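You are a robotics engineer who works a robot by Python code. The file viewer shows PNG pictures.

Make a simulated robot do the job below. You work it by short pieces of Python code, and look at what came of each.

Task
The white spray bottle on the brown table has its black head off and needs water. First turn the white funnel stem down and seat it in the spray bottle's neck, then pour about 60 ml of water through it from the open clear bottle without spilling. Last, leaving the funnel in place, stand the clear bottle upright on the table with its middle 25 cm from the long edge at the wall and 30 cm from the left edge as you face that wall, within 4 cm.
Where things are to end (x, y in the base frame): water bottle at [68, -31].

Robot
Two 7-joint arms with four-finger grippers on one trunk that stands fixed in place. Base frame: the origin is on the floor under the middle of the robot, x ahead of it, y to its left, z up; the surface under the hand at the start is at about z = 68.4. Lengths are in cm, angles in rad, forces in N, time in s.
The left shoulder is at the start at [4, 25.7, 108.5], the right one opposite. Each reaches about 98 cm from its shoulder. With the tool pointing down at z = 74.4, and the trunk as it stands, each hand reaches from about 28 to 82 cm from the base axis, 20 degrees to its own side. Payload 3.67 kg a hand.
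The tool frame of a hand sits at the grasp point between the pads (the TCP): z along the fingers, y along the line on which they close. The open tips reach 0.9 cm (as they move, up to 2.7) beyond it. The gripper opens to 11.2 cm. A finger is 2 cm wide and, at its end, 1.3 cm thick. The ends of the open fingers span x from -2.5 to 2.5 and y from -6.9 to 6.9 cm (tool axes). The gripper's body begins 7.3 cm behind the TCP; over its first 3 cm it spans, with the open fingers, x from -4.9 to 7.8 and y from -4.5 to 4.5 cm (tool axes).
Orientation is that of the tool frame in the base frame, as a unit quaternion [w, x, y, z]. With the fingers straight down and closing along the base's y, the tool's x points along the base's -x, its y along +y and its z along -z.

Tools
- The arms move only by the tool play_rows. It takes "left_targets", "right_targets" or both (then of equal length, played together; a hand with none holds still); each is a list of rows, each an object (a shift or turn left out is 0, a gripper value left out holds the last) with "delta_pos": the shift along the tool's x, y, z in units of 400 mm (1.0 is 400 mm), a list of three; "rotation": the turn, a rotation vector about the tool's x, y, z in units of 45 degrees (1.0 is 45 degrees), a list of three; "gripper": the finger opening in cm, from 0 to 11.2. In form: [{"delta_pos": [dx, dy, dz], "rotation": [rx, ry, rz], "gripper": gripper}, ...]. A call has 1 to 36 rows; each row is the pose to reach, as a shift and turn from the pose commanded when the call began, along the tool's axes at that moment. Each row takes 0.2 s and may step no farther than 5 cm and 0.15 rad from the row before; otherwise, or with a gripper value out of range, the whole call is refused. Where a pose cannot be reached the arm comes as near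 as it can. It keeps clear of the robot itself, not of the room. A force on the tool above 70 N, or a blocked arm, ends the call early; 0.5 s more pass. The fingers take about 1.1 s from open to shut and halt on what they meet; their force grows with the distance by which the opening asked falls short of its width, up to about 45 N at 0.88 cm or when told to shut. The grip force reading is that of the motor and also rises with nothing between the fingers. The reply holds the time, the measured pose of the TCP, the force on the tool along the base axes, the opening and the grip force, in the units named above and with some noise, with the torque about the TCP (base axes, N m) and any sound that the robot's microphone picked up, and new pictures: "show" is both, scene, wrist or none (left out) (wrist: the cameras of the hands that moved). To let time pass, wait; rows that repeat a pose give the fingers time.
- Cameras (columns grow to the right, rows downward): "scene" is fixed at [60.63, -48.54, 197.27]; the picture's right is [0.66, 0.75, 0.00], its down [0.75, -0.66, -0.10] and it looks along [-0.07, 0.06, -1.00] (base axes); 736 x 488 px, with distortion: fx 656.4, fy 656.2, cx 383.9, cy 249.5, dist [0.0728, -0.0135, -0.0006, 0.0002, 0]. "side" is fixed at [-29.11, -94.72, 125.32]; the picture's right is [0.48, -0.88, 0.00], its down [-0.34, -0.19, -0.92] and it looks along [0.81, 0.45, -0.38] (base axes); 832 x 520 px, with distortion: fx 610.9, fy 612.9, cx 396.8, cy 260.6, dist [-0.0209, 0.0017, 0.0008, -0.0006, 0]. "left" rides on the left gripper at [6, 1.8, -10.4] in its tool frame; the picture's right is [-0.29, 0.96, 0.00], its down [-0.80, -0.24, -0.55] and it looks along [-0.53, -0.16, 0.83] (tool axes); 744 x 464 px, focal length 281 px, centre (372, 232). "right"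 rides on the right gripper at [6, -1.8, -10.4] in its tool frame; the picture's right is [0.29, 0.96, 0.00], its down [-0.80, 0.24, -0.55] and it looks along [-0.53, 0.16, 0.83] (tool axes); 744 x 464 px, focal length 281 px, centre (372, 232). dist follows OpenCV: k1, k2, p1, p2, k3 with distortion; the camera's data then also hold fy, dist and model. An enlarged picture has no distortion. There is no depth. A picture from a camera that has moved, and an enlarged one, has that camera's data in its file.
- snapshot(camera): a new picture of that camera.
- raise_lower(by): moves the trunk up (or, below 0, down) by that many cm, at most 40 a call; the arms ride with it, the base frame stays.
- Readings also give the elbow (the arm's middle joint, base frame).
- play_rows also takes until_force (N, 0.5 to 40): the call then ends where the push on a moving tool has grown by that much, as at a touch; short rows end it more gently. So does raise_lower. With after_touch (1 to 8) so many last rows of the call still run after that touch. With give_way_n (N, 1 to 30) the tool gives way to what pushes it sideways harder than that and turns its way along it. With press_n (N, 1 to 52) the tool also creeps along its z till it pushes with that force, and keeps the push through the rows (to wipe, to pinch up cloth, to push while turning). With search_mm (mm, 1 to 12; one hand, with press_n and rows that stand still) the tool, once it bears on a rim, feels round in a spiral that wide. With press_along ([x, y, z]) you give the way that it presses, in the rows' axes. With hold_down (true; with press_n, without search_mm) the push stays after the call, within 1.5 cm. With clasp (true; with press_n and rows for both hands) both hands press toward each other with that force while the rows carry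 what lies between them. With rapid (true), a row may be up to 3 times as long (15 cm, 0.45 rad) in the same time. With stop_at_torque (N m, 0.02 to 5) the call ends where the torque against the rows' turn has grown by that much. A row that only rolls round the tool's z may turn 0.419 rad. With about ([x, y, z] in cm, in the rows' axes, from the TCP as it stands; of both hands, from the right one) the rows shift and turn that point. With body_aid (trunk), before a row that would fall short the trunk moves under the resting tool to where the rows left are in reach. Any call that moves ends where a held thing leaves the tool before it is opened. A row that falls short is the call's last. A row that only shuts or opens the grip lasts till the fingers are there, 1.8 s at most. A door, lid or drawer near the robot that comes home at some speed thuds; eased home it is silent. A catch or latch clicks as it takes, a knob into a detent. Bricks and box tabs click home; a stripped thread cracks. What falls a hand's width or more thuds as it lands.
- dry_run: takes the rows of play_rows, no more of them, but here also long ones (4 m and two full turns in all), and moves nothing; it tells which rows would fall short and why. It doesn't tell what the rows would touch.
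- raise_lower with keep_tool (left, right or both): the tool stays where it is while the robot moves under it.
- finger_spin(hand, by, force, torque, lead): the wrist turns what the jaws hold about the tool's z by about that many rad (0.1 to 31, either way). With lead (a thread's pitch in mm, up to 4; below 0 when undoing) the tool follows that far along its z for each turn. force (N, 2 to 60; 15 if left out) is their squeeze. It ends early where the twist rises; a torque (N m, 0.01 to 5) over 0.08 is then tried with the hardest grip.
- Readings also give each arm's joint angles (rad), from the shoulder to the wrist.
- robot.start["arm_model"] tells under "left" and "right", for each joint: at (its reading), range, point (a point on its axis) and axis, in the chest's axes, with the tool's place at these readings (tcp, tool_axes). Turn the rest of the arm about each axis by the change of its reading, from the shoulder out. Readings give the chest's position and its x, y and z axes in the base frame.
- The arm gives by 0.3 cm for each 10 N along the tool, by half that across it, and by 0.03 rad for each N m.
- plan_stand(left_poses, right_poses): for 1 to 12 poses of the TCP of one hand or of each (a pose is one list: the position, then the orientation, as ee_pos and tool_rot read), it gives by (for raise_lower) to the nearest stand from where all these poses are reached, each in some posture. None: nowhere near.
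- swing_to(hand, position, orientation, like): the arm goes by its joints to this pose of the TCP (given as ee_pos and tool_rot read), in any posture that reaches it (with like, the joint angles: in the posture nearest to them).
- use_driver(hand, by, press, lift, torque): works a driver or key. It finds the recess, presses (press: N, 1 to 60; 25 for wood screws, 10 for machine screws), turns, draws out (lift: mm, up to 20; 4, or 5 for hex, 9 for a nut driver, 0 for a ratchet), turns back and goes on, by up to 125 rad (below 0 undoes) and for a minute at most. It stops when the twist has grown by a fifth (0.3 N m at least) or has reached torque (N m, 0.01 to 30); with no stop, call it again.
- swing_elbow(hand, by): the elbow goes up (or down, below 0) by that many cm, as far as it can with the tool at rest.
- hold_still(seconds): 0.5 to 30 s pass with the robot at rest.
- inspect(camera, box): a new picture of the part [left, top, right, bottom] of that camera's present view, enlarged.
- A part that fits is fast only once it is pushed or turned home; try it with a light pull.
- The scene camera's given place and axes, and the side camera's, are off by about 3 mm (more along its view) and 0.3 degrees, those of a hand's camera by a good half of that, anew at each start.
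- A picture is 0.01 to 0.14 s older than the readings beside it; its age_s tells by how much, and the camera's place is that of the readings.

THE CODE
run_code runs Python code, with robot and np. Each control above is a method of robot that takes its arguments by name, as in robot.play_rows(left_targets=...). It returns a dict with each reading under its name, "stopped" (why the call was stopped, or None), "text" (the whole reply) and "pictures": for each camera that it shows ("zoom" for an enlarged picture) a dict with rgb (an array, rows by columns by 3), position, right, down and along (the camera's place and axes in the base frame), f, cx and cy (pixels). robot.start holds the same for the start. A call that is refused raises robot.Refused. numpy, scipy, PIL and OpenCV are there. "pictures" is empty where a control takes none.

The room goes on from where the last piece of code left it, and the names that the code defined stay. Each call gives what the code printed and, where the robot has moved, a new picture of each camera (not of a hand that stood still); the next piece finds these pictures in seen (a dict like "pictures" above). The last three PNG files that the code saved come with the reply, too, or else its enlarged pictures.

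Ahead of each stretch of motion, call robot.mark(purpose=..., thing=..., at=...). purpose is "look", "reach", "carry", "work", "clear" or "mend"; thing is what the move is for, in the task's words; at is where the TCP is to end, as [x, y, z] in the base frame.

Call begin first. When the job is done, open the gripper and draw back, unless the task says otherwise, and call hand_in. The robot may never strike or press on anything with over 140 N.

Request:
begin()

```text
The code runs in /workdir/runs/start0.
t: 0.0
left_ee_pos: [50.29, -7.62, 115.9]
left_tool_rot: [0.0, 0.0, 1.0, 0.001]
left_wrist_force: [0.0, -0.1, -0.5]
left_torque: [-0.01, 0.01, -0.02]
left_gripper_width: 11.18
left_gripper_force: 0.1
left_joint angles: [1.888, 0.105, -1.22, 1.3, -1.347, 2.011, -1.841]
left_elbow: [37.51, 26.24, 120.39]
right_ee_pos: [34.96, -45.89, 119.27]
right_tool_rot: [-0.001, 0.0, 1.0, 0.001]
right_wrist_force: [0.6, -0.1, -0.7]
right_torque: [0.0, 0.02, -0.01]
right_gripper_width: 11.19
right_gripper_force: 0.0
right_joint angles: [0.408, 1.962, 0.223, 1.899, 2.178, -2.016, 0.431]
right_elbow: [0.98, -58.24, 122.66]
trunk travel left (down, up): [-20.5, 30.9]
chest position: [0.45, -0.15, 108.37]
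chest axes: [[1.0, 0.0002, -0.0037], [-0.0002, 1.0, 0.0022], [0.0037, -0.0022, 1.0]]
at 0 s; pictures: scene, right, left, side
```

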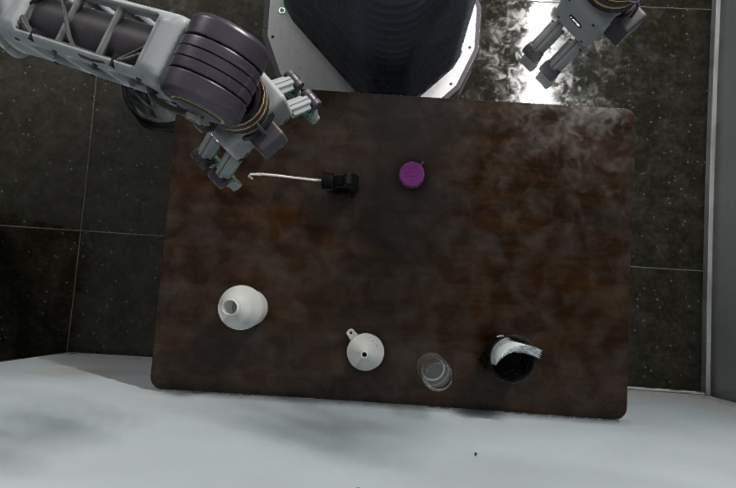

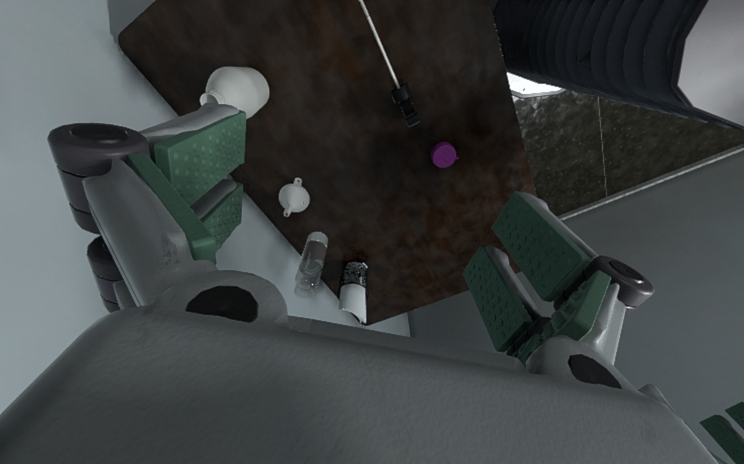

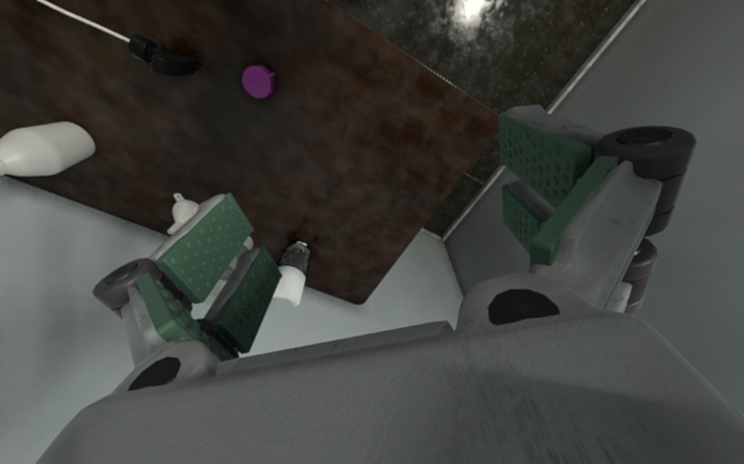

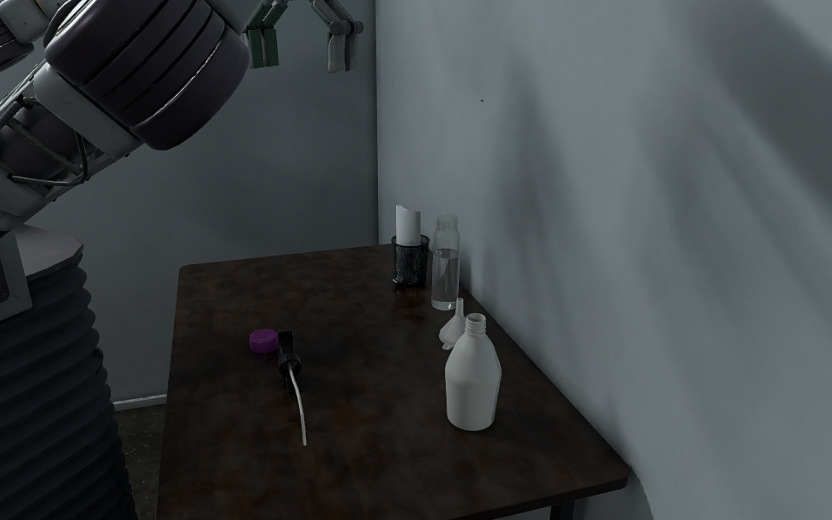

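```python
import numpy as np, cv2, json
from PIL import Image
print(robot.start.keys())
print(json.dumps(robot.start['arm_model'], default=lambda o: o.tolist() if hasattr(o,'tolist') else str(o)))
for k,p in robot.start['pictures'].items():
    print(k,{a:b for a,b in p.items() if a!='rgb'})
Z={}
def zoom(cam,box,name):
    r=robot.inspect(camera=cam,box=box)
    p=r['pictures']['zoom']; Z[name]=p
    Image.fromarray(p['rgb']).save(name+'.png')
    print(name,p['rgb'].shape,{a:b for a,b in p.items() if a!='rgb'})
    return p
zoom('side',[410,280,530,440],'s1')
zoom('side',[380,195,500,325],'s2')
zoom('scene',[320,310,470,410],'t1')
```

```text
dict_keys(['stopped', 'text', 't', 'left_ee_pos', 'left_tool_rot', 'left_wrist_force', 'left_torque', 'left_gripper_width', 'left_gripper_force', 'left_joint angles', 'left_elbow', 'right_ee_pos', 'right_tool_rot', 'right_wrist_force', 'right_torque', 'right_gripper_width', 'right_gripper_force', 'right_joint angles', 'right_elbow', 'trunk travel left (down, up)', 'chest position', 'chest axes', 'pictures', 'arm_model'])
{"left": {"at": [1.88792, 0.10559, -1.21981, 1.29957, -1.34739, 2.01062, -1.84097], "range": [[-1.15192, 2.96706], [-0.40143, 2.56563], [-2.56563, 2.56563], [0.03491, 2.51327], [-2.86234, 2.86234], [-2.00713, 2.00713], [-3.00197, 3.00197]], "point": [[3.6, 18.35, 0.06], [3.6, 25.9, 0.05], [13.55, 27.01, 3.35], [36.73, 26.6, 12.22], [42.73, 16.61, 18.39], [49.23, -7.04, 30.08], [49.26, -7.05, 24.58]], "axis": [[0.0, -1.0, 0.0022], [-0.3152, 0.0021, 0.949], [-0.9437, -0.106, -0.3132], [0.3304, -0.3438, -0.879], [-0.2389, 0.8705, -0.4303], [0.9636, 0.2673, 0.0057], [-0.0068, 0.0033, 1.0]], "slides": [false, false, false, false, false, false, false], "tcp": [49.38, -7.11, 7.93], "tool_axes": [[-1.0, -0.0003, -0.0068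], [-0.0003, 1.0, -0.0033], [0.0068, -0.0033, -1.0]]}, "right": {"at": [0.40806, 1.96158, 0.22323, 1.89874, 2.17765, -2.01498, 0.4304], "range": [[-1.15192, 2.96706], [-0.40143, 2.56563], [-2.56563, 2.56563], [0.03491, 2.51327], [-2.86234, 2.86234], [-2.00713, 2.00713], [-3.00197, 3.00197]], "point": [[3.6, -17.87, 0.15], [3.6, -25.41, 0.16], [2.0, -35.15, 3.86], [0.87, -57.6, 14.37], [11.7, -55.5, 21.6], [33.92, -45.22, 33.38], [33.95, -45.23, 27.88]], "axis": [[0.0, -1.0, 0.0022], [-0.9165, -0.0009, -0.4001], [-0.1524, -0.9238, 0.3512], [-0.5637, 0.3731, 0.7369], [0.8176, 0.3786, 0.4337], [0.4177, -0.9085, 0.0057], [0.0064, -0.0033, -1.0]], "slides": [false, false, false, false, false, false, false], "tcp": [34.06, -45.29, 11.23], "tool_axes": [[-1.0, -0.0006, -0.0064], [-0.0006, 1.0, -0.0033], [0.0064, -0.0033, -1.0]]}}
scene {'position': array([ 60.63, -48.54, 197.27]), 'right': array([0.6631, 0.7485, 0.    ]), 'down': array([ 0.7451, -0.6601, -0.0957]), 'along': array([-0.0716,  0.0634, -0.9954]), 'f': 656.4, 'cx': 383.9, 'cy': 249.5, 'fy': 656.2, 'dist': array([ 0.0728, -0.0135, -0.0006,  0.0002,  0.    ]), 'model': 'radial', 'age_s': 0.034}
right {'position': array([ 28.98, -47.77, 129.46]), 'right': array([-0.2877,  0.9578,  0.0014]), 'down': array([0.7976, 0.2388, 0.554 ]), 'along': array([ 0.5302,  0.1604, -0.8326]), 'f': 280.9, 'cx': 372.0, 'cy': 232.0, 'age_s': 0.05}
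left {'position': array([ 44.26,  -5.83, 126.39]), 'right': array([0.2875, 0.9577, 0.0014]), 'down': array([ 0.7973, -0.2401,  0.5537]), 'along': array([ 0.5307, -0.1581, -0.8327]), 'f': 280.9, 'cx': 372.0, 'cy': 232.0, 'age_s': 0.05}
side {'position': array([-29.11, -94.72, 125.32]), 'right': array([ 0.4835, -0.8754,  0.    ]), 'down': array([-0.3365, -0.1859, -0.9232]), 'along': array([ 0.8081,  0.4463, -0.3844]), 'f': 610.9, 'cx': 396.8, 'cy': 260.6, 'fy': 612.9, 'dist': array([-0.0209,  0.0017,  0.0008, -0.0006,  0.    ]), 'model': 'radial', 'age_s': 0.027}
s1 (518, 832, 3) {'position': array([-29.11, -94.72, 125.32]), 'right': array([ 0.4835, -0.8754,  0.    ]), 'down': array([-0.3365, -0.1859, -0.9232]), 'along': array([ 0.8081,  0.4463, -0.3844]), 'f': 1980.7, 'cx': 177.9, 'cy': -62.7, 'age_s': 0.027}
s2 (518, 832, 3) {'position': array([-29.11, -94.72, 125.32]), 'right': array([ 0.4835, -0.8754,  0.    ]), 'down': array([-0.3365, -0.1859, -0.9232]), 'along': array([ 0.8081,  0.4463, -0.3844]), 'f': 2441.1, 'cx': 243.0, 'cy': 261.5, 'age_s': 0.027}
t1 (486, 736, 3) {'position': array([ 60.63, -48.54, 197.27]), 'right': array([0.6631, 0.7485, 0.    ]), 'down': array([ 0.7451, -0.6601, -0.0957]), 'along': array([-0.0716,  0.0634, -0.9954]), 'f': 3207.2, 'cx': 314.0, 'cy': -295.2, 'age_s': 0.034}
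at 0 s; pictures: s1.png, s2.png, t1.png
```

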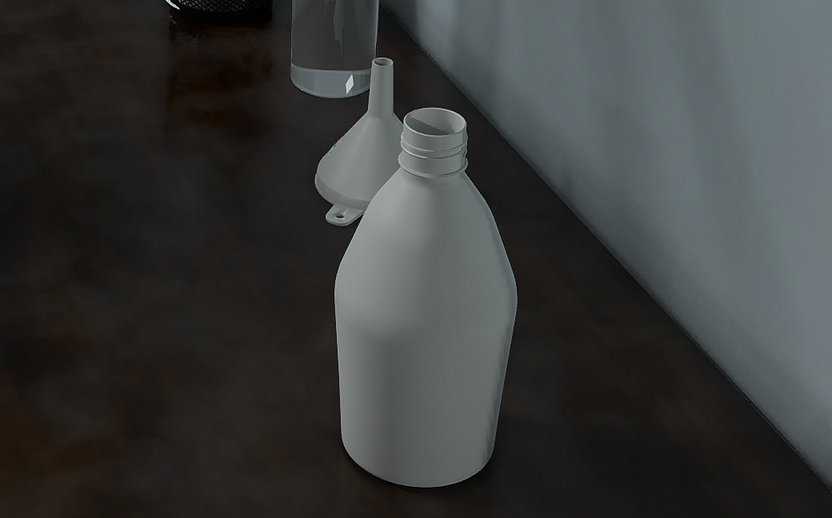

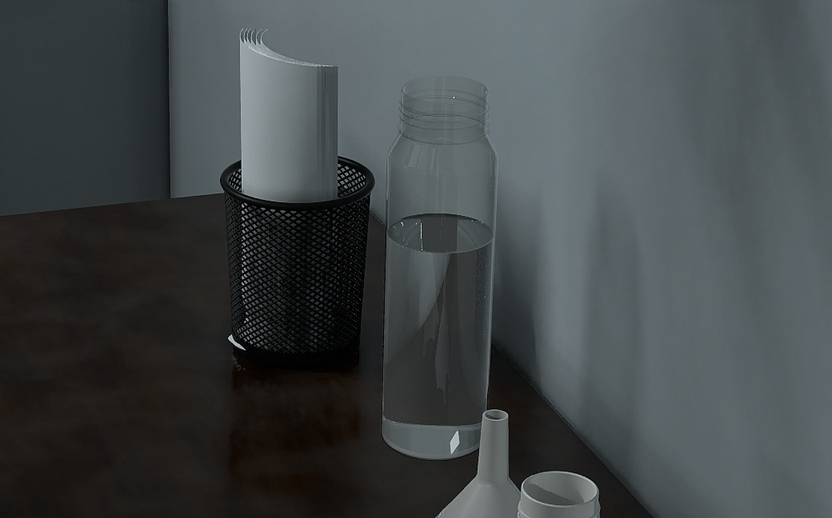

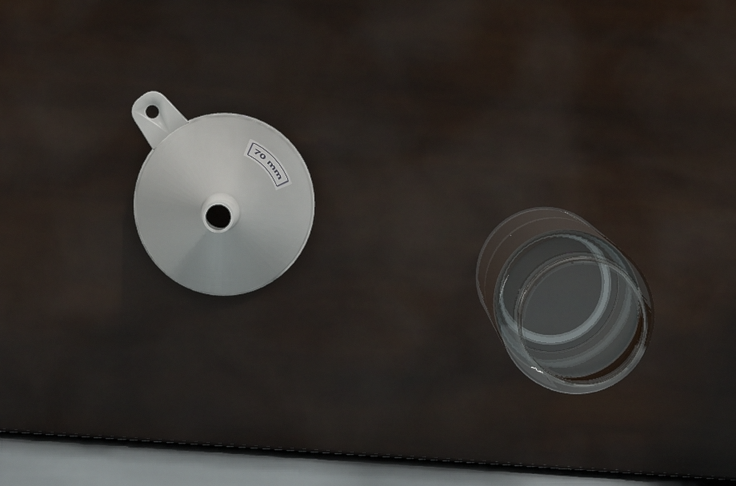

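```python
zoom('scene',[200,275,290,340],'t2')
zoom('side',[425,290,495,360],'s3')
zoom('right',[255,165,385,305],'r1')
```

```text
t2 (486, 736, 3) {'position': array([ 60.63, -48.54, 197.27]), 'right': array([0.6631, 0.7485, 0.    ]), 'down': array([ 0.7451, -0.6601, -0.0957]), 'along': array([-0.0716,  0.0634, -0.9954]), 'f': 4919.8, 'cx': 1404.4, 'cy': -190.6, 'age_s': 0.034}
s3 (518, 832, 3) {'position': array([-29.11, -94.72, 125.32]), 'right': array([ 0.4835, -0.8754,  0.    ]), 'down': array([-0.3365, -0.1859, -0.9232]), 'along': array([ 0.8081,  0.4463, -0.3844]), 'f': 4534.0, 'cx': -53.4, 'cy': -217.5, 'age_s': 0.027}
r1 (464, 744, 3) {'position': array([ 28.98, -47.77, 129.46]), 'right': array([-0.2877,  0.9578,  0.0014]), 'down': array([0.7976, 0.2388, 0.554 ]), 'along': array([ 0.5302,  0.1604, -0.8326]), 'f': 931.1, 'cx': 544.3, 'cy': 222.1, 'age_s': 0.05}
at 0 s; pictures: t2.png, s3.png, r1.png
```

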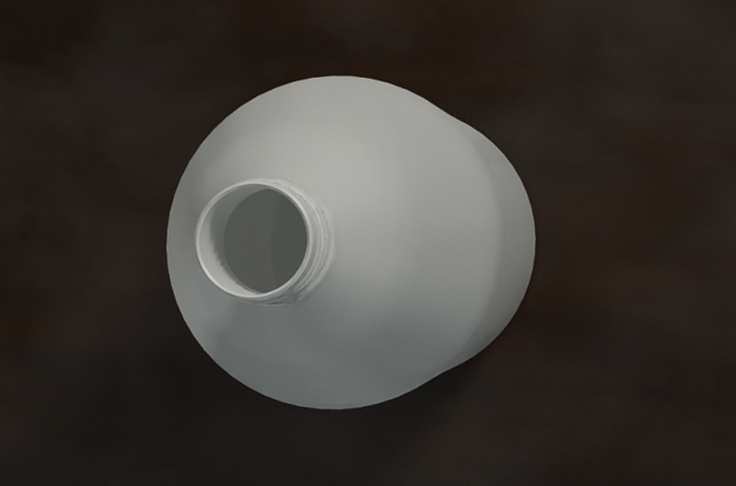

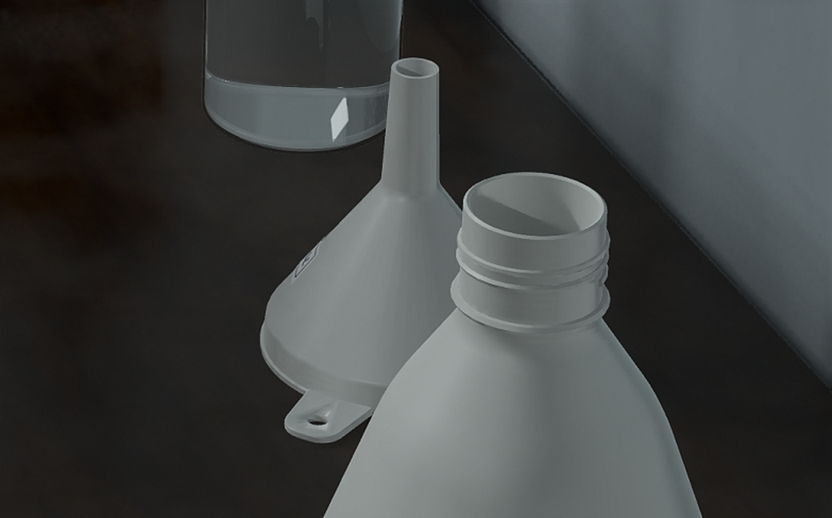

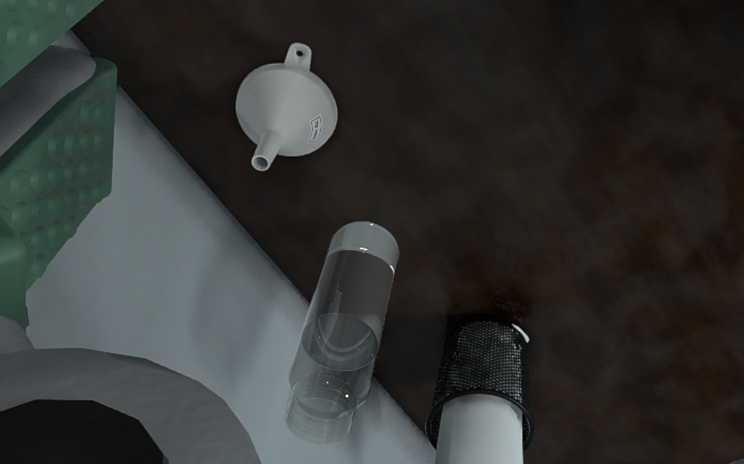

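```python
np.set_printoptions(precision=3,suppress=True,linewidth=150)
S0=robot.start['pictures']
def ray(p,u,v):
    if 'dist' in p:
        K=np.array([[p['f'],0,p['cx']],[0,p['fy'],p['cy']],[0,0,1]])
        x,y=cv2.undistortPoints(np.array([[[u,v]]],float),K,np.array(p['dist'],float))[0,0]
    else:
        x=(u-p['cx'])/p['f']; y=(v-p['cy'])/p['f']
    d=np.array(p['right'])*x+np.array(p['down'])*y+np.array(p['along'])
    return np.array(p['position'],float),d/np.linalg.norm(d)
def atz(p,u,v,z):
    o,d=ray(p,u,v); return o+d*(z-o[2])/d[2]
def tri(*obs):
    A=np.zeros((3,3));b=np.zeros(3);R=[]
    for p,u,v in obs:
        o,d=ray(p,u,v);M=np.eye(3)-np.outer(d,d);A+=M;b+=M@o;R.append((o,M))
    x=np.linalg.solve(A,b)
    return x,[round(float(np.linalg.norm(M@(x-o))),2) for o,M in R]
def proj(p,X):
    X=np.atleast_2d(X)-np.array(p['position'])
    c=np.stack([X@p['right'],X@p['down'],X@p['along']],1)
    if 'dist' in p:
        K=np.array([[p['f'],0,p['cx']],[0,p['fy'],p['cy']],[0,0,1]])
        return cv2.projectPoints(c,np.zeros(3),np.zeros(3),K,np.array(p['dist'],float))[0][:,0]
    return np.stack([c[:,0]/c[:,2]*p['f']+p['cx'],c[:,1]/c[:,2]*p['f']+p['cy']],1)
print('stem tip',tri((Z['t1'],218,216),(Z['s3'],415,68),(Z['r1'],260,163)))
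print('stem tip',tri((Z['t1'],218,216),(Z['s3'],415,68)))
print('tab hole',tri((Z['t1'],152,112),(Z['s3'],318,420),(Z['r1'],300,53)))
print('tab hole',tri((Z['t1'],152,112),(Z['s3'],318,420)))
print('neck',tri((Z['t2'],253,239.5),(Z['s3'],535,204.5)))
print('bottle mouth',tri((Z['t1'],581,319),(Z['s2'],445,87),(Z['r1'],318,420)))
print('bottle mouth',tri((Z['t1'],581,319),(Z['s2'],445,87)))
print('water',tri((Z['t1'],571,303),(Z['s2'],440,233),(Z['r1'],339,341)))
for uv in [(150,388),(626,419),(636,109),(178,82)]:
    print('corner',atz(S0['scene'],*uv,68.4))
print('corner side',atz(S0['side'],631,476,68.4),atz(S0['side'],179,265,68.4))
print('funnel base',atz(Z['t1'],224.3,204.3,68.5), np.linalg.norm(atz(Z['t1'],134,204.3,68.5)-atz(Z['t1'],315,204.3,68.5)))
print('cup',atz(S0['scene'],511,357,75),'cap',atz(S0['scene'],412,175,70),'head',atz(S0['scene'],340,183,70),'tube end',atz(S0['scene'],250,176,69))
```

```text
stem tip (array([ 63.847, -56.511,  76.17 ]), [0.28, 0.02, 0.3])
stem tip (array([ 63.949, -56.337,  76.081]), [0.11, 0.11])
tab hole (array([ 59.191, -56.26 ,  68.534]), [0.3, 0.05, 0.3])
tab hole (array([ 59.338, -56.088,  68.46 ]), [0.12, 0.12])
neck (array([ 42.62 , -67.617,  85.089]), [0.15, 0.15])
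bottle mouth (array([ 74.257, -48.828,  87.515]), [0.22, 0.06, 0.23])
bottle mouth (array([ 74.341, -48.699,  87.534]), [0.09, 0.09])
water (array([ 74.511, -48.774,  79.756]), [0.28, 0.09, 0.35])
corner [ 41.633 -91.456  68.4  ]
corner [106.072 -27.382  68.4  ]
corner [63.579 15.729 68.4  ]
corner [ -1.098 -48.836  68.4  ]
corner side [ 41.052 -91.271  68.4  ] [63.05  15.598 68.4  ]
funnel base [ 63.931 -56.231  68.5  ] 7.192913901673646
cup [ 82.129 -36.447  75.   ] cap [ 44.118 -26.533  70.   ] head [ 35.929 -38.184  70.   ] tube end [ 22.926 -50.503  69.   ]
at 0 s; pictures: none, as the robot has not moved
```

```python
zoom('side',[225,0,385,100],'g1')
zoom('scene',[150,0,340,200],'g2')
zoom('side',[432,322,472,356],'s4')
```

```text
g1 (518, 832, 3) {'position': array([-29.11, -94.72, 125.32]), 'right': array([ 0.483, -0.875,  0.   ]), 'down': array([-0.337, -0.186, -0.923]), 'along': array([ 0.808,  0.446, -0.384]), 'f': 3137.1, 'cx': 889.5, 'cy': 1342.0, 'age_s': 0.027}
g2 (486, 736, 3) {'position': array([ 60.63, -48.54, 197.27]), 'right': array([0.663, 0.749, 0.   ]), 'down': array([ 0.745, -0.66 , -0.096]), 'along': array([-0.072,  0.063, -0.995]), 'f': 1614.2, 'cx': 706.4, 'cy': 606.9, 'age_s': 0.034}
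s4 (518, 832, 3) {'position': array([-29.11, -94.72, 125.32]), 'right': array([ 0.483, -0.875,  0.   ]), 'down': array([-0.337, -0.186, -0.923]), 'along': array([ 0.808,  0.446, -0.384]), 'f': 9101.6, 'cx': -407.1, 'cy': -905.1, 'age_s': 0.027}
at 0 s; pictures: g1.png, g2.png, s4.png
```

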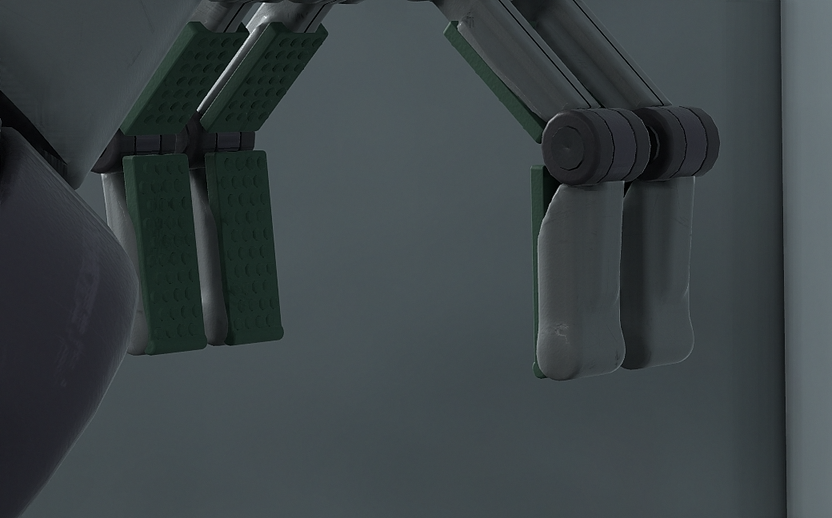

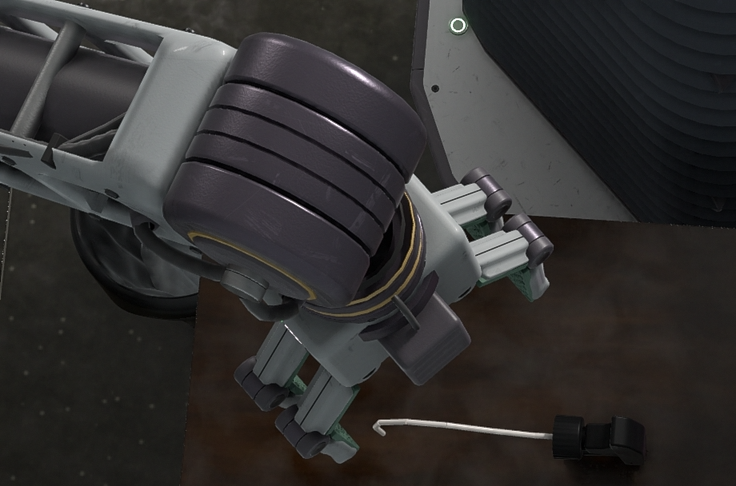

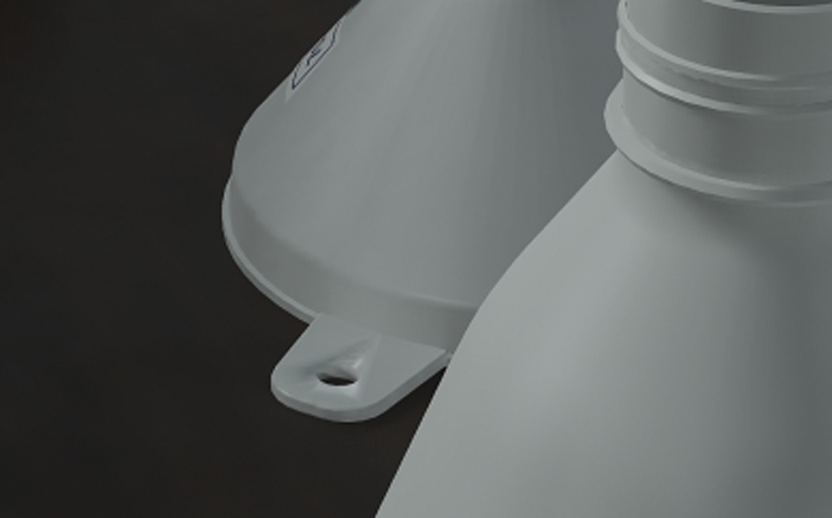

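```python
from scipy.spatial.transform import Rotation as Rot
def q2R(q): return Rot.from_quat([q[1],q[2],q[3],q[0]]).as_matrix()
def R2q(R):
    x,y,z,w=Rot.from_matrix(R).as_quat(); return [w,x,y,z]
st=robot.start
PL=np.array(st['left_ee_pos']);RL=q2R(st['left_tool_rot'])
def onplane(p,u,v,P,R,ax,val):
    o,d=ray(p,u,v); o=R.T@(o-P); d=R.T@d
    return o+d*(val-o[ax])/d[ax]
for uv in [(150,354),(207,349),(229,345),(284,340),(133,156),(187,153),(216,152),(266,151)]:
    print(uv,onplane(Z['g1'],*uv,PL,RL,1,5.6))
def sil(p,u,v,c):
    # radius and height where the ray passes the vertical axis through c
    o,d=ray(p,u,v); t=(np.array(c[:2])-o[:2])@d[:2]/(d[:2]@d[:2]); X=o+t*d
    s=np.cross(np.append(d[:2],0),np.append(X[:2]-c[:2],0))[2]/np.linalg.norm(d[:2])
    return round(float(s),2),round(float(X[2]),2)
cF=np.array([63.93,-56.3]);cS=np.array([42.62,-67.62]);cB=np.array([74.34,-48.72])
print('funnel',[sil(Z['s3'],u,v,cF) for u,v in [(391,68),(439,68),(381,180),(440,183),(267,310),(260,340)]])
print('spray',[sil(Z['s1'],u,v,cS) for u,v in [(403,121),(467,122),(334,295),(517,298),(341,430),(496,440)]])
print('clear',[sil(Z['s2'],u,v,cB) for u,v in [(401,87),(489,89),(399,130),(487,132),(387,157),(498,159),(386,232),(494,234),(382,432),(486,436)]])
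def circ(c,r,z,n=72):
    a=np.linspace(0,2*np.pi,n); return np.stack([c[0]+r*np.cos(a),c[1]+r*np.sin(a),np.full(n,z)],1)
def over(p,curves,name,gain=1.0,dots=True):
    im=np.clip(p['rgb'].astype(float)*gain,0,255).astype(np.uint8).copy()
    for C in curves:
        for u,v in proj(p,C):
            if 0<=u<im.shape[1] and 0<=v<im.shape[0]: cv2.circle(im,(int(round(u*8)),int(round(v*8))),6,(255,40,40),-1,cv2.LINE_AA,3)
    Image.fromarray(im).save(name+'.png')
zoom('side',[420,208,476,262],'b1');zoom('side',[420,260,476,314],'b2');zoom('scene',[410,347,460,397],'b3')
for n in ['b1','b2','b3']: over(Z[n],[],n,2.0)
```

```text
(150, 354) [-24.894   5.6     2.798]
(207, 349) [-28.477   5.6     2.876]
(229, 345) [-29.913   5.6     2.823]
(284, 340) [-33.591   5.6     2.894]
(133, 156) [-24.887   5.6    -4.902]
(187, 153) [-28.19    5.6    -4.923]
(216, 152) [-30.018   5.6    -4.911]
(266, 151) [-33.267   5.6    -4.86 ]
funnel [(0.44, 76.06), (-0.73, 76.13), (0.57, 72.96), (-0.89, 72.97), (3.29, 69.17), (3.44, 68.31)]
spray [(1.23, 85.04), (-1.51, 85.21), (3.93, 76.09), (-4.19, 76.7), (3.39, 68.76), (-3.74, 68.98)]
clear [(2.06, 87.49), (-2.2, 87.52), (2.1, 85.28), (-2.19, 85.3), (2.66, 83.86), (-2.78, 83.93), (2.62, 79.88), (-2.74, 79.96), (2.57, 68.75), (-2.77, 68.75)]
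b1 (518, 832, 3) {'position': array([-29.11, -94.72, 125.32]), 'right': array([ 0.483, -0.875,  0.   ]), 'down': array([-0.337, -0.186, -0.923]), 'along': array([ 0.808,  0.446, -0.384]), 'f': 5879.0, 'cx': -77.3, 'cy': 505.1, 'age_s': 0.027}
b2 (518, 832, 3) {'position': array([-29.11, -94.72, 125.32]), 'right': array([ 0.483, -0.875,  0.   ]), 'down': array([-0.337, -0.186, -0.923]), 'along': array([ 0.808,  0.446, -0.384]), 'f': 5879.0, 'cx': -76.9, 'cy': 5.7, 'age_s': 0.027}
b3 (486, 736, 3) {'position': array([ 60.63, -48.54, 197.27]), 'right': array([0.663, 0.749, 0.   ]), 'down': array([ 0.745, -0.66 , -0.096]), 'along': array([-0.072,  0.063, -0.995]), 'f': 6424.9, 'cx': -130.9, 'cy': -952.9, 'age_s': 0.034}
at 0 s; pictures: b1.png, b2.png, b3.png
```

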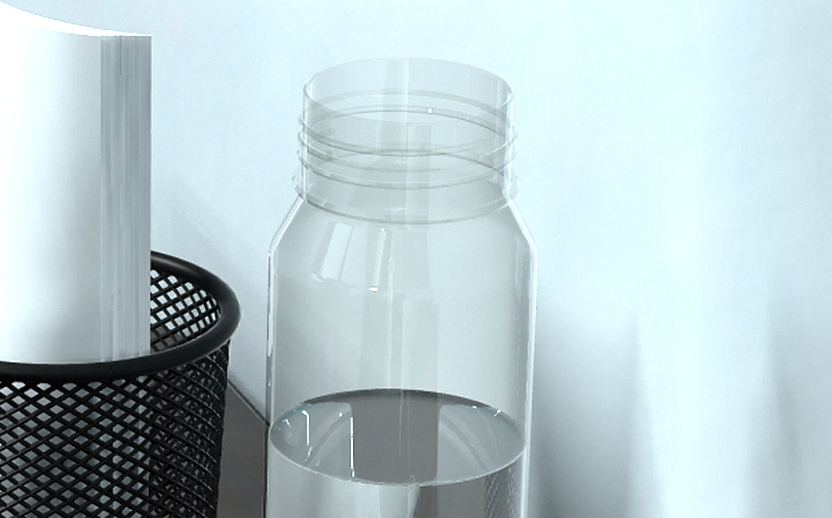

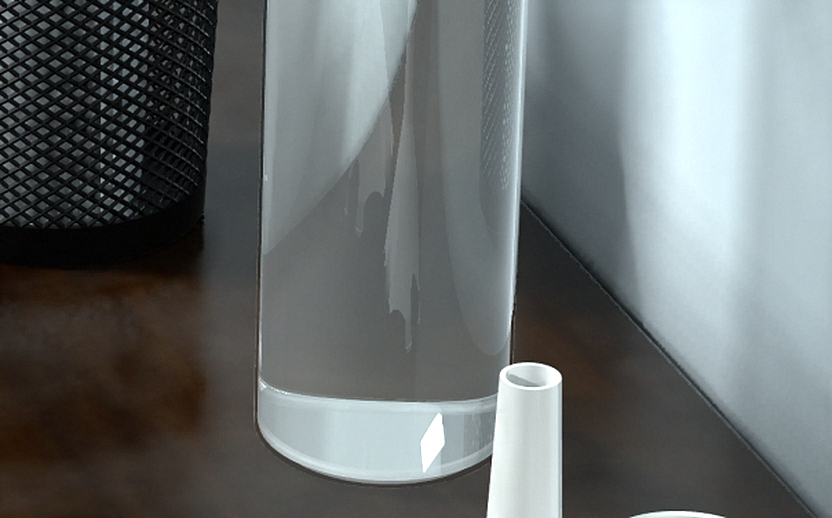

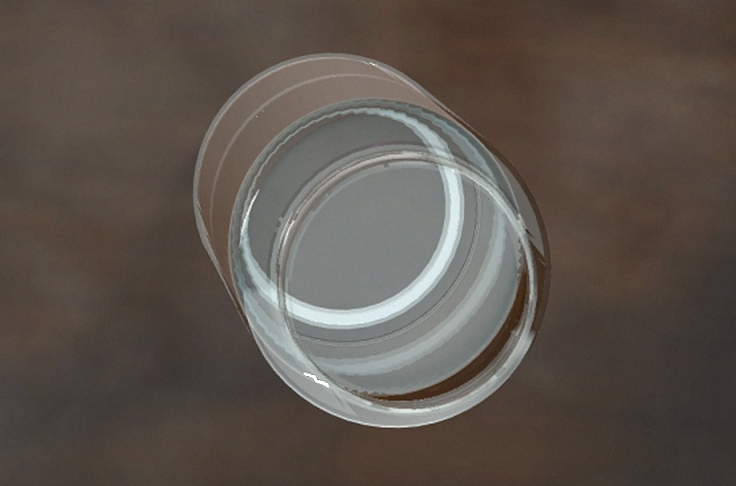

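```python
PR=np.array(st['right_ee_pos']);RR=q2R(st['right_tool_rot'])
for uv in [(150,354),(207,349),(229,345),(284,340),(133,156),(187,153),(216,152),(266,151)]:
    print(uv,onplane(Z['g1'],*uv,PR,RR,1,5.6))
for uv in [(533,376),(532,165),(568,147),(445,33),(538,141)]:
    print(uv,onplane(Z['g1'],*uv,PR,RR,0,2.45))
print('b1',[sil(Z['b1'],u,v,cB) for u,v in [(304,86),(512,89),(303,198),(510,202),(268,256),(538,260),(266,432),(531,436),(271,434),(525,438)]])
print('b2',[sil(Z['b2'],u,v,cB) for u,v in [(263,50),(528,50),(254,410),(516,330)]])
prof=[(2.14,87.5),(2.14,85.1),(2.78,83.85),(2.66,79.8),(2.78,68.9),(2.5,68.4)]
cB2=tri((Z['b3'],408.5,281),(Z['b1'],408,87))
print(cB2)
for n in ['b1','b2','b3']: over(Z[n],[circ(cB,r,z) for r,z in prof],n,2.0)
```

```text
(150, 354) [2.831 5.6   1.134]
(207, 349) [0.728 5.6   1.176]
(229, 345) [-0.116  5.6    1.143]
(284, 340) [-2.275  5.6    1.18 ]
(133, 156) [ 2.845  5.6   -3.387]
(187, 153) [ 0.905  5.6   -3.403]
(216, 152) [-0.168  5.6   -3.398]
(266, 151) [-2.076  5.6   -3.372]
(533, 376) [ 2.45  -5.464  1.145]
(532, 165) [ 2.45  -5.661 -3.391]
(568, 147) [ 2.45  -6.648 -3.784]
(445, 33) [ 2.45  -3.441 -6.109]
(538, 141) [ 2.45  -5.848 -3.895]
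b1 [(2.05, 87.47), (-2.14, 87.53), (2.01, 85.07), (-2.19, 85.12), (2.69, 83.8), (-2.81, 83.89), (2.64, 79.92), (-2.82, 80.03), (2.54, 79.88), (-2.7, 79.97)]
b2 [(2.65, 77.28), (-2.85, 77.49), (2.66, 68.9), (-2.85, 71.03)]
(array([ 74.434, -48.659,  87.455]), [0.07, 0.07])
at 0 s; pictures: b1.png, b2.png, b3.png
```

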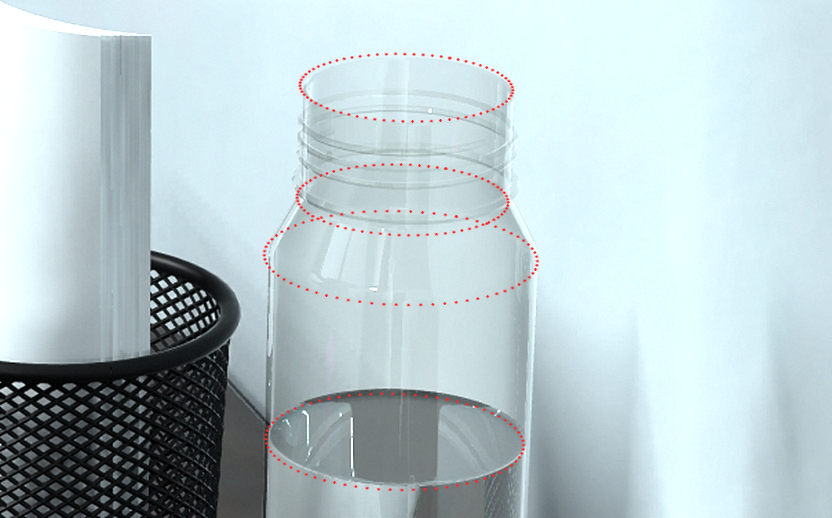

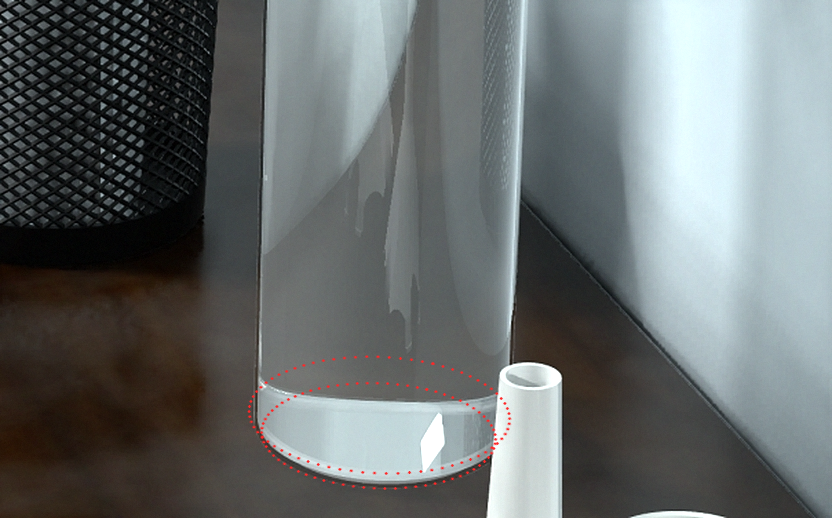

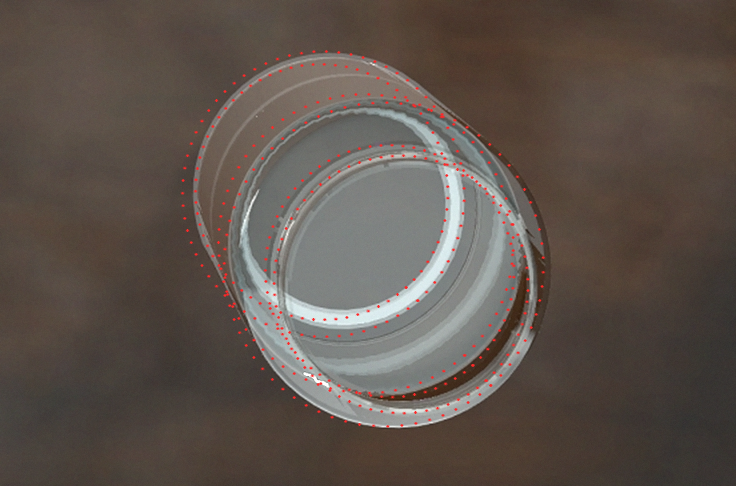

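```python
AM=st['arm_model']['right']
q0=np.array(AM['at']);PT=np.array(AM['point']);AX=np.array(AM['axis']);AX/=np.linalg.norm(AX,axis=1)[:,None]
RNG=np.array(AM['range'])
def fk(q,rd=None):
    rd=rd or cur
    C=np.array(rd['chest axes']).T;cp=np.array(rd['chest position'])
    R=np.eye(3);t=np.zeros(3);pts=[];axs=[]
    for i in range(7):
        pts.append(cp+C@(R@PT[i]+t));axs.append(C@R@AX[i])
        Ri=Rot.from_rotvec(AX[i]*(q[i]-q0[i])).as_matrix()
        t=R@(PT[i]-Ri@PT[i])+t;R=R@Ri
    return cp+C@(R@np.array(AM['tcp'])+t),C@R@np.array(AM['tool_axes']).T,np.array(pts),np.array(axs)
cur=st
print(fk(q0)[:2])
def ik(q,P,R,it=30):
    q=q.copy()
    for _ in range(it):
        p,r,pts,axs=fk(q)
        e=np.r_[(P-p)/30,Rot.from_matrix(R@r.T).as_rotvec()]
        if np.linalg.norm(e)<1e-4:break
        J=np.r_[np.cross(axs,p-pts).T/30,axs.T]
        q+=J.T@np.linalg.solve(J@J.T+1e-4*np.eye(6),e)
    return q
def Rt(head,pitch,roll=0):
    # heading deg, pitch deg below level, roll deg about tool z (0: camera on top)
    h,p=np.radians([head,pitch])
    z=np.array([np.cos(h)*np.cos(p),np.sin(h)*np.cos(p),-np.sin(p)])
    x=np.array([np.cos(h)*np.sin(p),np.sin(h)*np.sin(p),np.cos(p)])
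    return np.stack([x,np.cross(z,x),z],1)@Rot.from_rotvec([0,0,np.radians(roll)]).as_matrix()
print(Rt(0,90,180))
def sim(keys,q,n=12):
    for a,b in zip(keys[:-1],keys[1:]):
        for s in np.linspace(0,1,n+1)[1:]:
            k=np.array(a)*(1-s)+np.array(b)*s
            q=ik(q,k[:3],Rt(*k[3:6]))
        p,r,pts,_=fk(q);print(np.array(b),'q',q.round(2),'elb',pts[3].round(0),'wr',pts[5].round(0),'LIM' if ((q<RNG[:,0])|(q>RNG[:,1])).any() else '')
    return q
for sg in (1,-1):
  for s2 in (1,-1):
    print(sg,s2)
    sim([[*PR,0,90,180*sg],[55,-51,80,-30,20,0],[63,-56,71.5,-30,17,0],[56,-54,88,-30,10,30*s2],[42.6,-67.6,92,-45,-17,180*s2],[42.6,-67.6,86,-45,-17,180*s2]],q0,30)
```

```text
(array([ 34.561, -45.458, 119.374]), array([[-1.   , -0.001,  0.003],
       [-0.001,  1.   , -0.001],
       [-0.003, -0.001, -1.   ]]))
[[-1. -0.  0.]
 [-0.  1.  0.]
 [-0. -0. -1.]]
1 1
[ 55 -51  80 -30  20   0] q [-0.39  0.96  0.08  2.15 -0.23 -0.99 -1.83] elb [ -1. -55.  89.] wr [ 37. -41.  88.] 
[ 63.  -56.   71.5 -30.   17.    0. ] q [-0.08  0.82 -0.15  1.7  -0.44 -0.73 -1.77] elb [  5. -51.  84.] wr [ 45. -45.  78.] 
[ 56 -54  88 -30  10  30] q [-0.34  0.75  0.26  2.17 -0.28 -0.87 -1.56] elb [ -2. -50.  84.] wr [ 37. -43.  92.] 
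[ 42.6 -67.6  92.  -45.  -17.  180. ] q [-0.13 -0.09  0.83  2.12  0.34 -0.1  -0.29] elb [  2. -25.  73.] wr [ 28. -53.  86.] 
[ 42.6 -67.6  86.  -45.  -17.  180. ] q [-0.2  -0.08  0.79  2.    0.36  0.07 -0.28] elb [ -1. -25.  74.] wr [ 28. -53.  80.] 
1 -1
[ 55 -51  80 -30  20   0] q [-0.39  0.96  0.08  2.15 -0.23 -0.99 -1.83] elb [ -1. -55.  89.] wr [ 37. -41.  88.] 
[ 63.  -56.   71.5 -30.   17.    0. ] q [-0.08  0.82 -0.15  1.7  -0.44 -0.73 -1.77] elb [  5. -51.  84.] wr [ 45. -45.  78.] 
[ 56 -54  88 -30  10 -30] q [-0.55  1.21  0.25  2.17 -0.29 -0.99 -2.1 ] elb [  0. -59.  97.] wr [ 37. -43.  92.] 
[  42.6  -67.6   92.   -45.   -17.  -180. ] q [-1.38  1.15  0.81  2.12 -0.93 -1.26 -4.1 ] elb [ -7. -59. 104.] wr [ 28. -53.  86.] LIM
[  42.6  -67.6   86.   -45.   -17.  -180. ] q [-1.36  1.29  0.62  2.   -0.95 -1.4  -3.96] elb [ -3. -60. 104.] wr [ 28. -53.  80.] LIM
-1 1
[ 55 -51  80 -30  20   0] q [ 0.79  1.54 -1.35  2.15 -0.17 -1.1   5.06] elb [  8. -61. 106.] wr [ 37. -41.  88.] LIM
[ 63.  -56.   71.5 -30.   17.    0. ] q [ 0.76  1.29 -1.38  1.7  -0.34 -0.94  5.18] elb [ 13. -58. 100.] wr [ 45. -45.  78.] LIM
[ 56 -54  88 -30  10  30] q [ 0.8   1.64 -1.28  2.17 -0.26 -1.09  5.61] elb [  5. -61. 109.] wr [ 37. -43.  92.] LIM
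[ 42.6 -67.6  92.  -45.  -17.  180. ] q [ 0.9   1.85 -1.66  2.12 -0.77 -1.47  8.66] elb [ -1. -60. 112.] wr [ 28. -53.  86.] LIM
[ 42.6 -67.6  86.  -45.  -17.  180. ] q [ 0.86  1.72 -1.73  2.   -0.81 -1.55  8.73] elb [  2. -61. 109.] wr [ 28. -53.  80.] LIM
-1 -1
[ 55 -51  80 -30  20   0] q [ 0.79  1.54 -1.35  2.15 -0.17 -1.1   5.06] elb [  8. -61. 106.] wr [ 37. -41.  88.] LIM
[ 63.  -56.   71.5 -30.   17.    0. ] q [ 0.76  1.29 -1.38  1.7  -0.34 -0.94  5.18] elb [ 13. -58. 100.] wr [ 45. -45.  78.] LIM
[ 56 -54  88 -30  10 -30] q [ 0.86  1.64 -1.33  2.17 -0.26 -1.09  4.56] elb [  5. -61. 108.] wr [ 37. -43.  92.] LIM
[  42.6  -67.6   92.   -45.   -17.  -180. ] q [ 0.54  1.85 -1.35  2.12 -0.71 -1.53  2.44] elb [  1. -60. 115.] wr [ 28. -53.  86.] 
[  42.6  -67.6   86.   -45.   -17.  -180. ] q [ 0.5   1.72 -1.4   2.   -0.77 -1.59  2.48] elb [  4. -61. 111.] wr [ 28. -53.  80.]
at 0 s; pictures: none, as the robot has not moved
```

```python
def pose(rd=None):
    rd=rd or cur
    return np.array(rd['right_ee_pos'],float),q2R(rd['right_tool_rot'])
def rows(path,base=None):
    P0,R0=base or pose(); out=[]
    for it in path:
        P,R=it[0],it[1]
        row={'delta_pos':(R0.T@(np.array(P)-P0)/40).tolist(),'rotation':(Rot.from_matrix(R0.T@R).as_rotvec()/(np.pi/4)).tolist()}
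        if len(it)>2 and it[2] is not None: row['gripper']=float(it[2])
        out.append(row)
    return out
def steps(path):
    P0,R0=pose();a=[];b=[]
    for it in path:
        a.append(np.linalg.norm(it[0]-P0));b.append(Rot.from_matrix(R0.T@it[1]).magnitude());P0,R0=it[0],it[1]
    return len(path),round(max(a),2),round(max(b),3)
def brief(r):
    for k in ['t','stopped','right_ee_pos','right_tool_rot','right_wrist_force','right_torque','right_gripper_width','right_gripper_force','right_joint angles','right_elbow','chest position']: print(k,r.get(k))
    for l in r['text'].split('\n'):
        if not l.startswith(('left_','right_','t:','trunk','chest')): print('>>',l)
def go(path,base=None,quiet=False,**kw):
    global cur
    r=robot.play_rows(right_targets=rows(path,base),**kw);cur=r
    if not quiet: brief(r)
    return r
def ease(s,a=0.25):
    # trapezoid speed profile
    s=np.clip(s,0,1);v=1/(1-a)
    return np.where(s<a,v*s*s/(2*a),np.where(s>1-a,1-v*(1-s)**2/(2*a),v*(s-a/2)))
def bez(pts,s):
    pts=[np.array(p,float) for p in pts]
    while len(pts)>1: pts=[a*(1-s)+b*s for a,b in zip(pts[:-1],pts[1:])]
    return pts[0]
ZT=68.4;TH=17;HG=-30
RG=Rt(HG,TH,0)
def grasp_pos(c,h=0.1,back=0.85): return np.array([c[0],c[1],ZT+h+back*np.sin(np.radians(TH))])-RG@np.array([-2.5,0,2.3-back])
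PG=grasp_pos(cF);fw=Rt(HG,0)[:,2]
Ppre=PG-4.5*fw+[0,0,3.0];print(PG,Ppre)
path=[]
N=30
for i in range(1,N+1):
    s=float(ease(i/N));sr=float(ease(i/(N-2),0.2))
    path.append((bez([PR,[45,-46,108],Ppre-7*fw+[0,0,9],Ppre],s),Rt(HG*sr,90+(TH-90)*sr,180*(1-sr)),11.2 if i<15 else 9.0))
print(steps(path))
print(robot.dry_run(right_targets=rows(path))['text'])
q=q0.copy()
for P,R,g in path[::3]+path[-1:]:
    q=ik(q,P,R);pts=fk(q)[2];print(P.round(1),q.round(2),pts[3].round(0),pts[5].round(0))
long=path[2::3]+[(PG,RG),(PG+[-3,1,12],RG),(np.array([54,-58,92.]),Rt(-35,0,90)),(np.array([42.6,-67.6,93.]),Rt(-45,-17,180)),(np.array([42.6,-67.6,86.]),Rt(-45,-17,180))]
try: print(robot.dry_run(right_targets=rows(long))['text'])
except Exception as e: print(e)
```

```text
[ 63.362 -55.972  71.563] [ 59.465 -53.722  74.563]
(30, np.float64(2.6), 0.142)
every row is in reach
[ 35.  -45.9 119.2] [ 0.4   1.96  0.22  1.89  2.16 -2.01  0.41] [  2. -58. 123.] [ 35. -46. 141.]
[ 36.4 -45.9 117.6] [ 0.43  1.87  0.21  1.93  2.07 -1.98  0.28] [  2. -59. 120.] [ 35. -46. 140.]
[ 39.2 -46.2 113.6] [ 0.64  1.49  0.12  2.04  1.74 -2.08  0.03] [  8. -61. 109.] [ 34. -46. 135.]
[ 42.9 -46.8 107.4] [ 0.49  1.01  0.35  2.17  1.2  -2.25 -0.48] [ 15. -56.  94.] [ 34. -45. 128.]
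[ 46.5 -47.8 100.7] [ 0.15  0.93  0.48  2.27  0.96 -1.95 -0.95] [ 10. -55.  89.] [ 35. -45. 119.]
[ 49.8 -48.9  93.8] [-0.13  0.86  0.49  2.31  0.72 -1.6  -1.34] [  4. -53.  86.] [ 35. -44. 110.]
[ 52.9 -50.3  87.1] [-0.31  0.85  0.39  2.26  0.44 -1.24 -1.6 ] [  0. -53.  86.] [ 37. -44. 101.]
[ 55.8 -51.7  81.1] [-0.36  0.9   0.2   2.14  0.08 -0.98 -1.71] [ -0. -53.  87.] [ 38. -43.  91.]
[ 58.1 -52.9  76.8] [-0.28  0.91 -0.    1.99 -0.27 -0.88 -1.74] [  1. -53.  87.] [ 40. -43.  84.]
[ 59.2 -53.6  74.9] [-0.22  0.89 -0.08  1.91 -0.39 -0.85 -1.75] [  2. -53.  86.] [ 41. -43.  81.]
[ 59.5 -53.7  74.6] [-0.21  0.89 -0.09  1.89 -0.4  -0.84 -1.75] [  2. -53.  86.] [ 41. -43.  81.]
every row is in reach
at 0 s; pictures: scene, side
```

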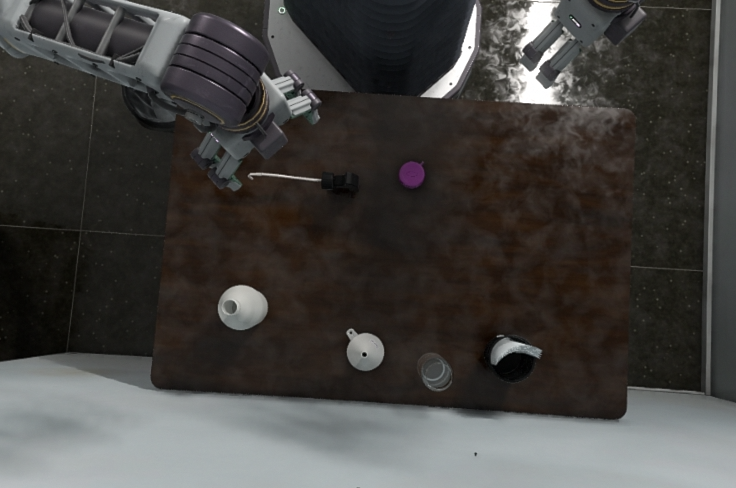

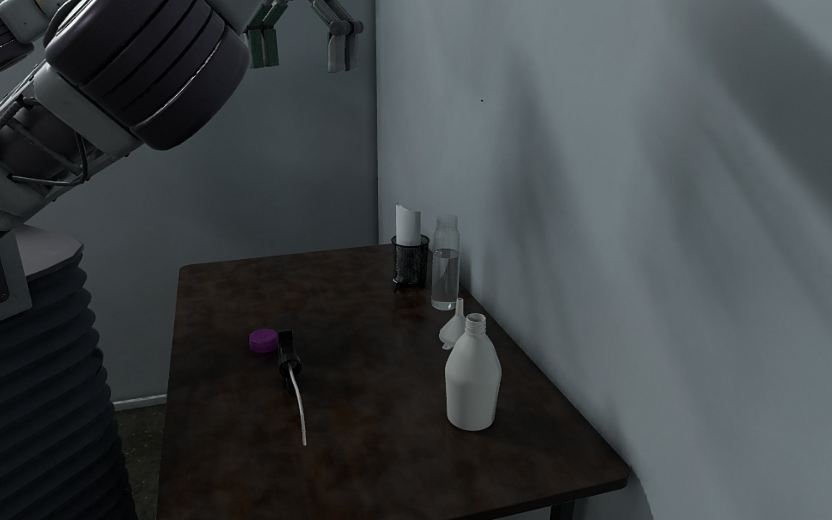

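```python
path=[]
N=30
for i in range(1,N+1):
    s=float(ease(i/N));sr=float(ease(i/(N-2),0.2))
    path.append((bez([PR,[48,-46,106],Ppre-5*fw+[0,0,9],Ppre],s),Rt(HG*sr,90+(TH-90)*sr,180*(1-sr)),11.2 if i<15 else 8.6))
print(steps(path))
robot.mark(purpose='reach',thing='white funnel',at=PG.round(1).tolist())
r=go(path)
print(pose()[0]-Ppre,Rot.from_matrix(pose()[1]@RG.T).as_rotvec())
```

```text
(30, np.float64(2.6), 0.142)
t 7.0
stopped None
right_ee_pos [59.43, -53.63, 74.54]
right_tool_rot [0.156, 0.775, -0.209, 0.575]
right_wrist_force [0.1, 0.6, -0.1]
right_torque [0.02, -0.03, 0.0]
right_gripper_width 8.63
right_gripper_force 0.1
right_joint angles [0.342, 1.353, -0.918, 1.909, -0.34, -1.025, -1.22]
right_elbow [9.42, -59.42, 99.8]
chest position [0.5, -0.16, 108.42]
>> right joints allow a turn about the tool's z of: [6.109, -1.745]
[-0.035  0.092 -0.023] [-0.003 -0.002 -0.004]
at 7 s; pictures: scene, right, side
```

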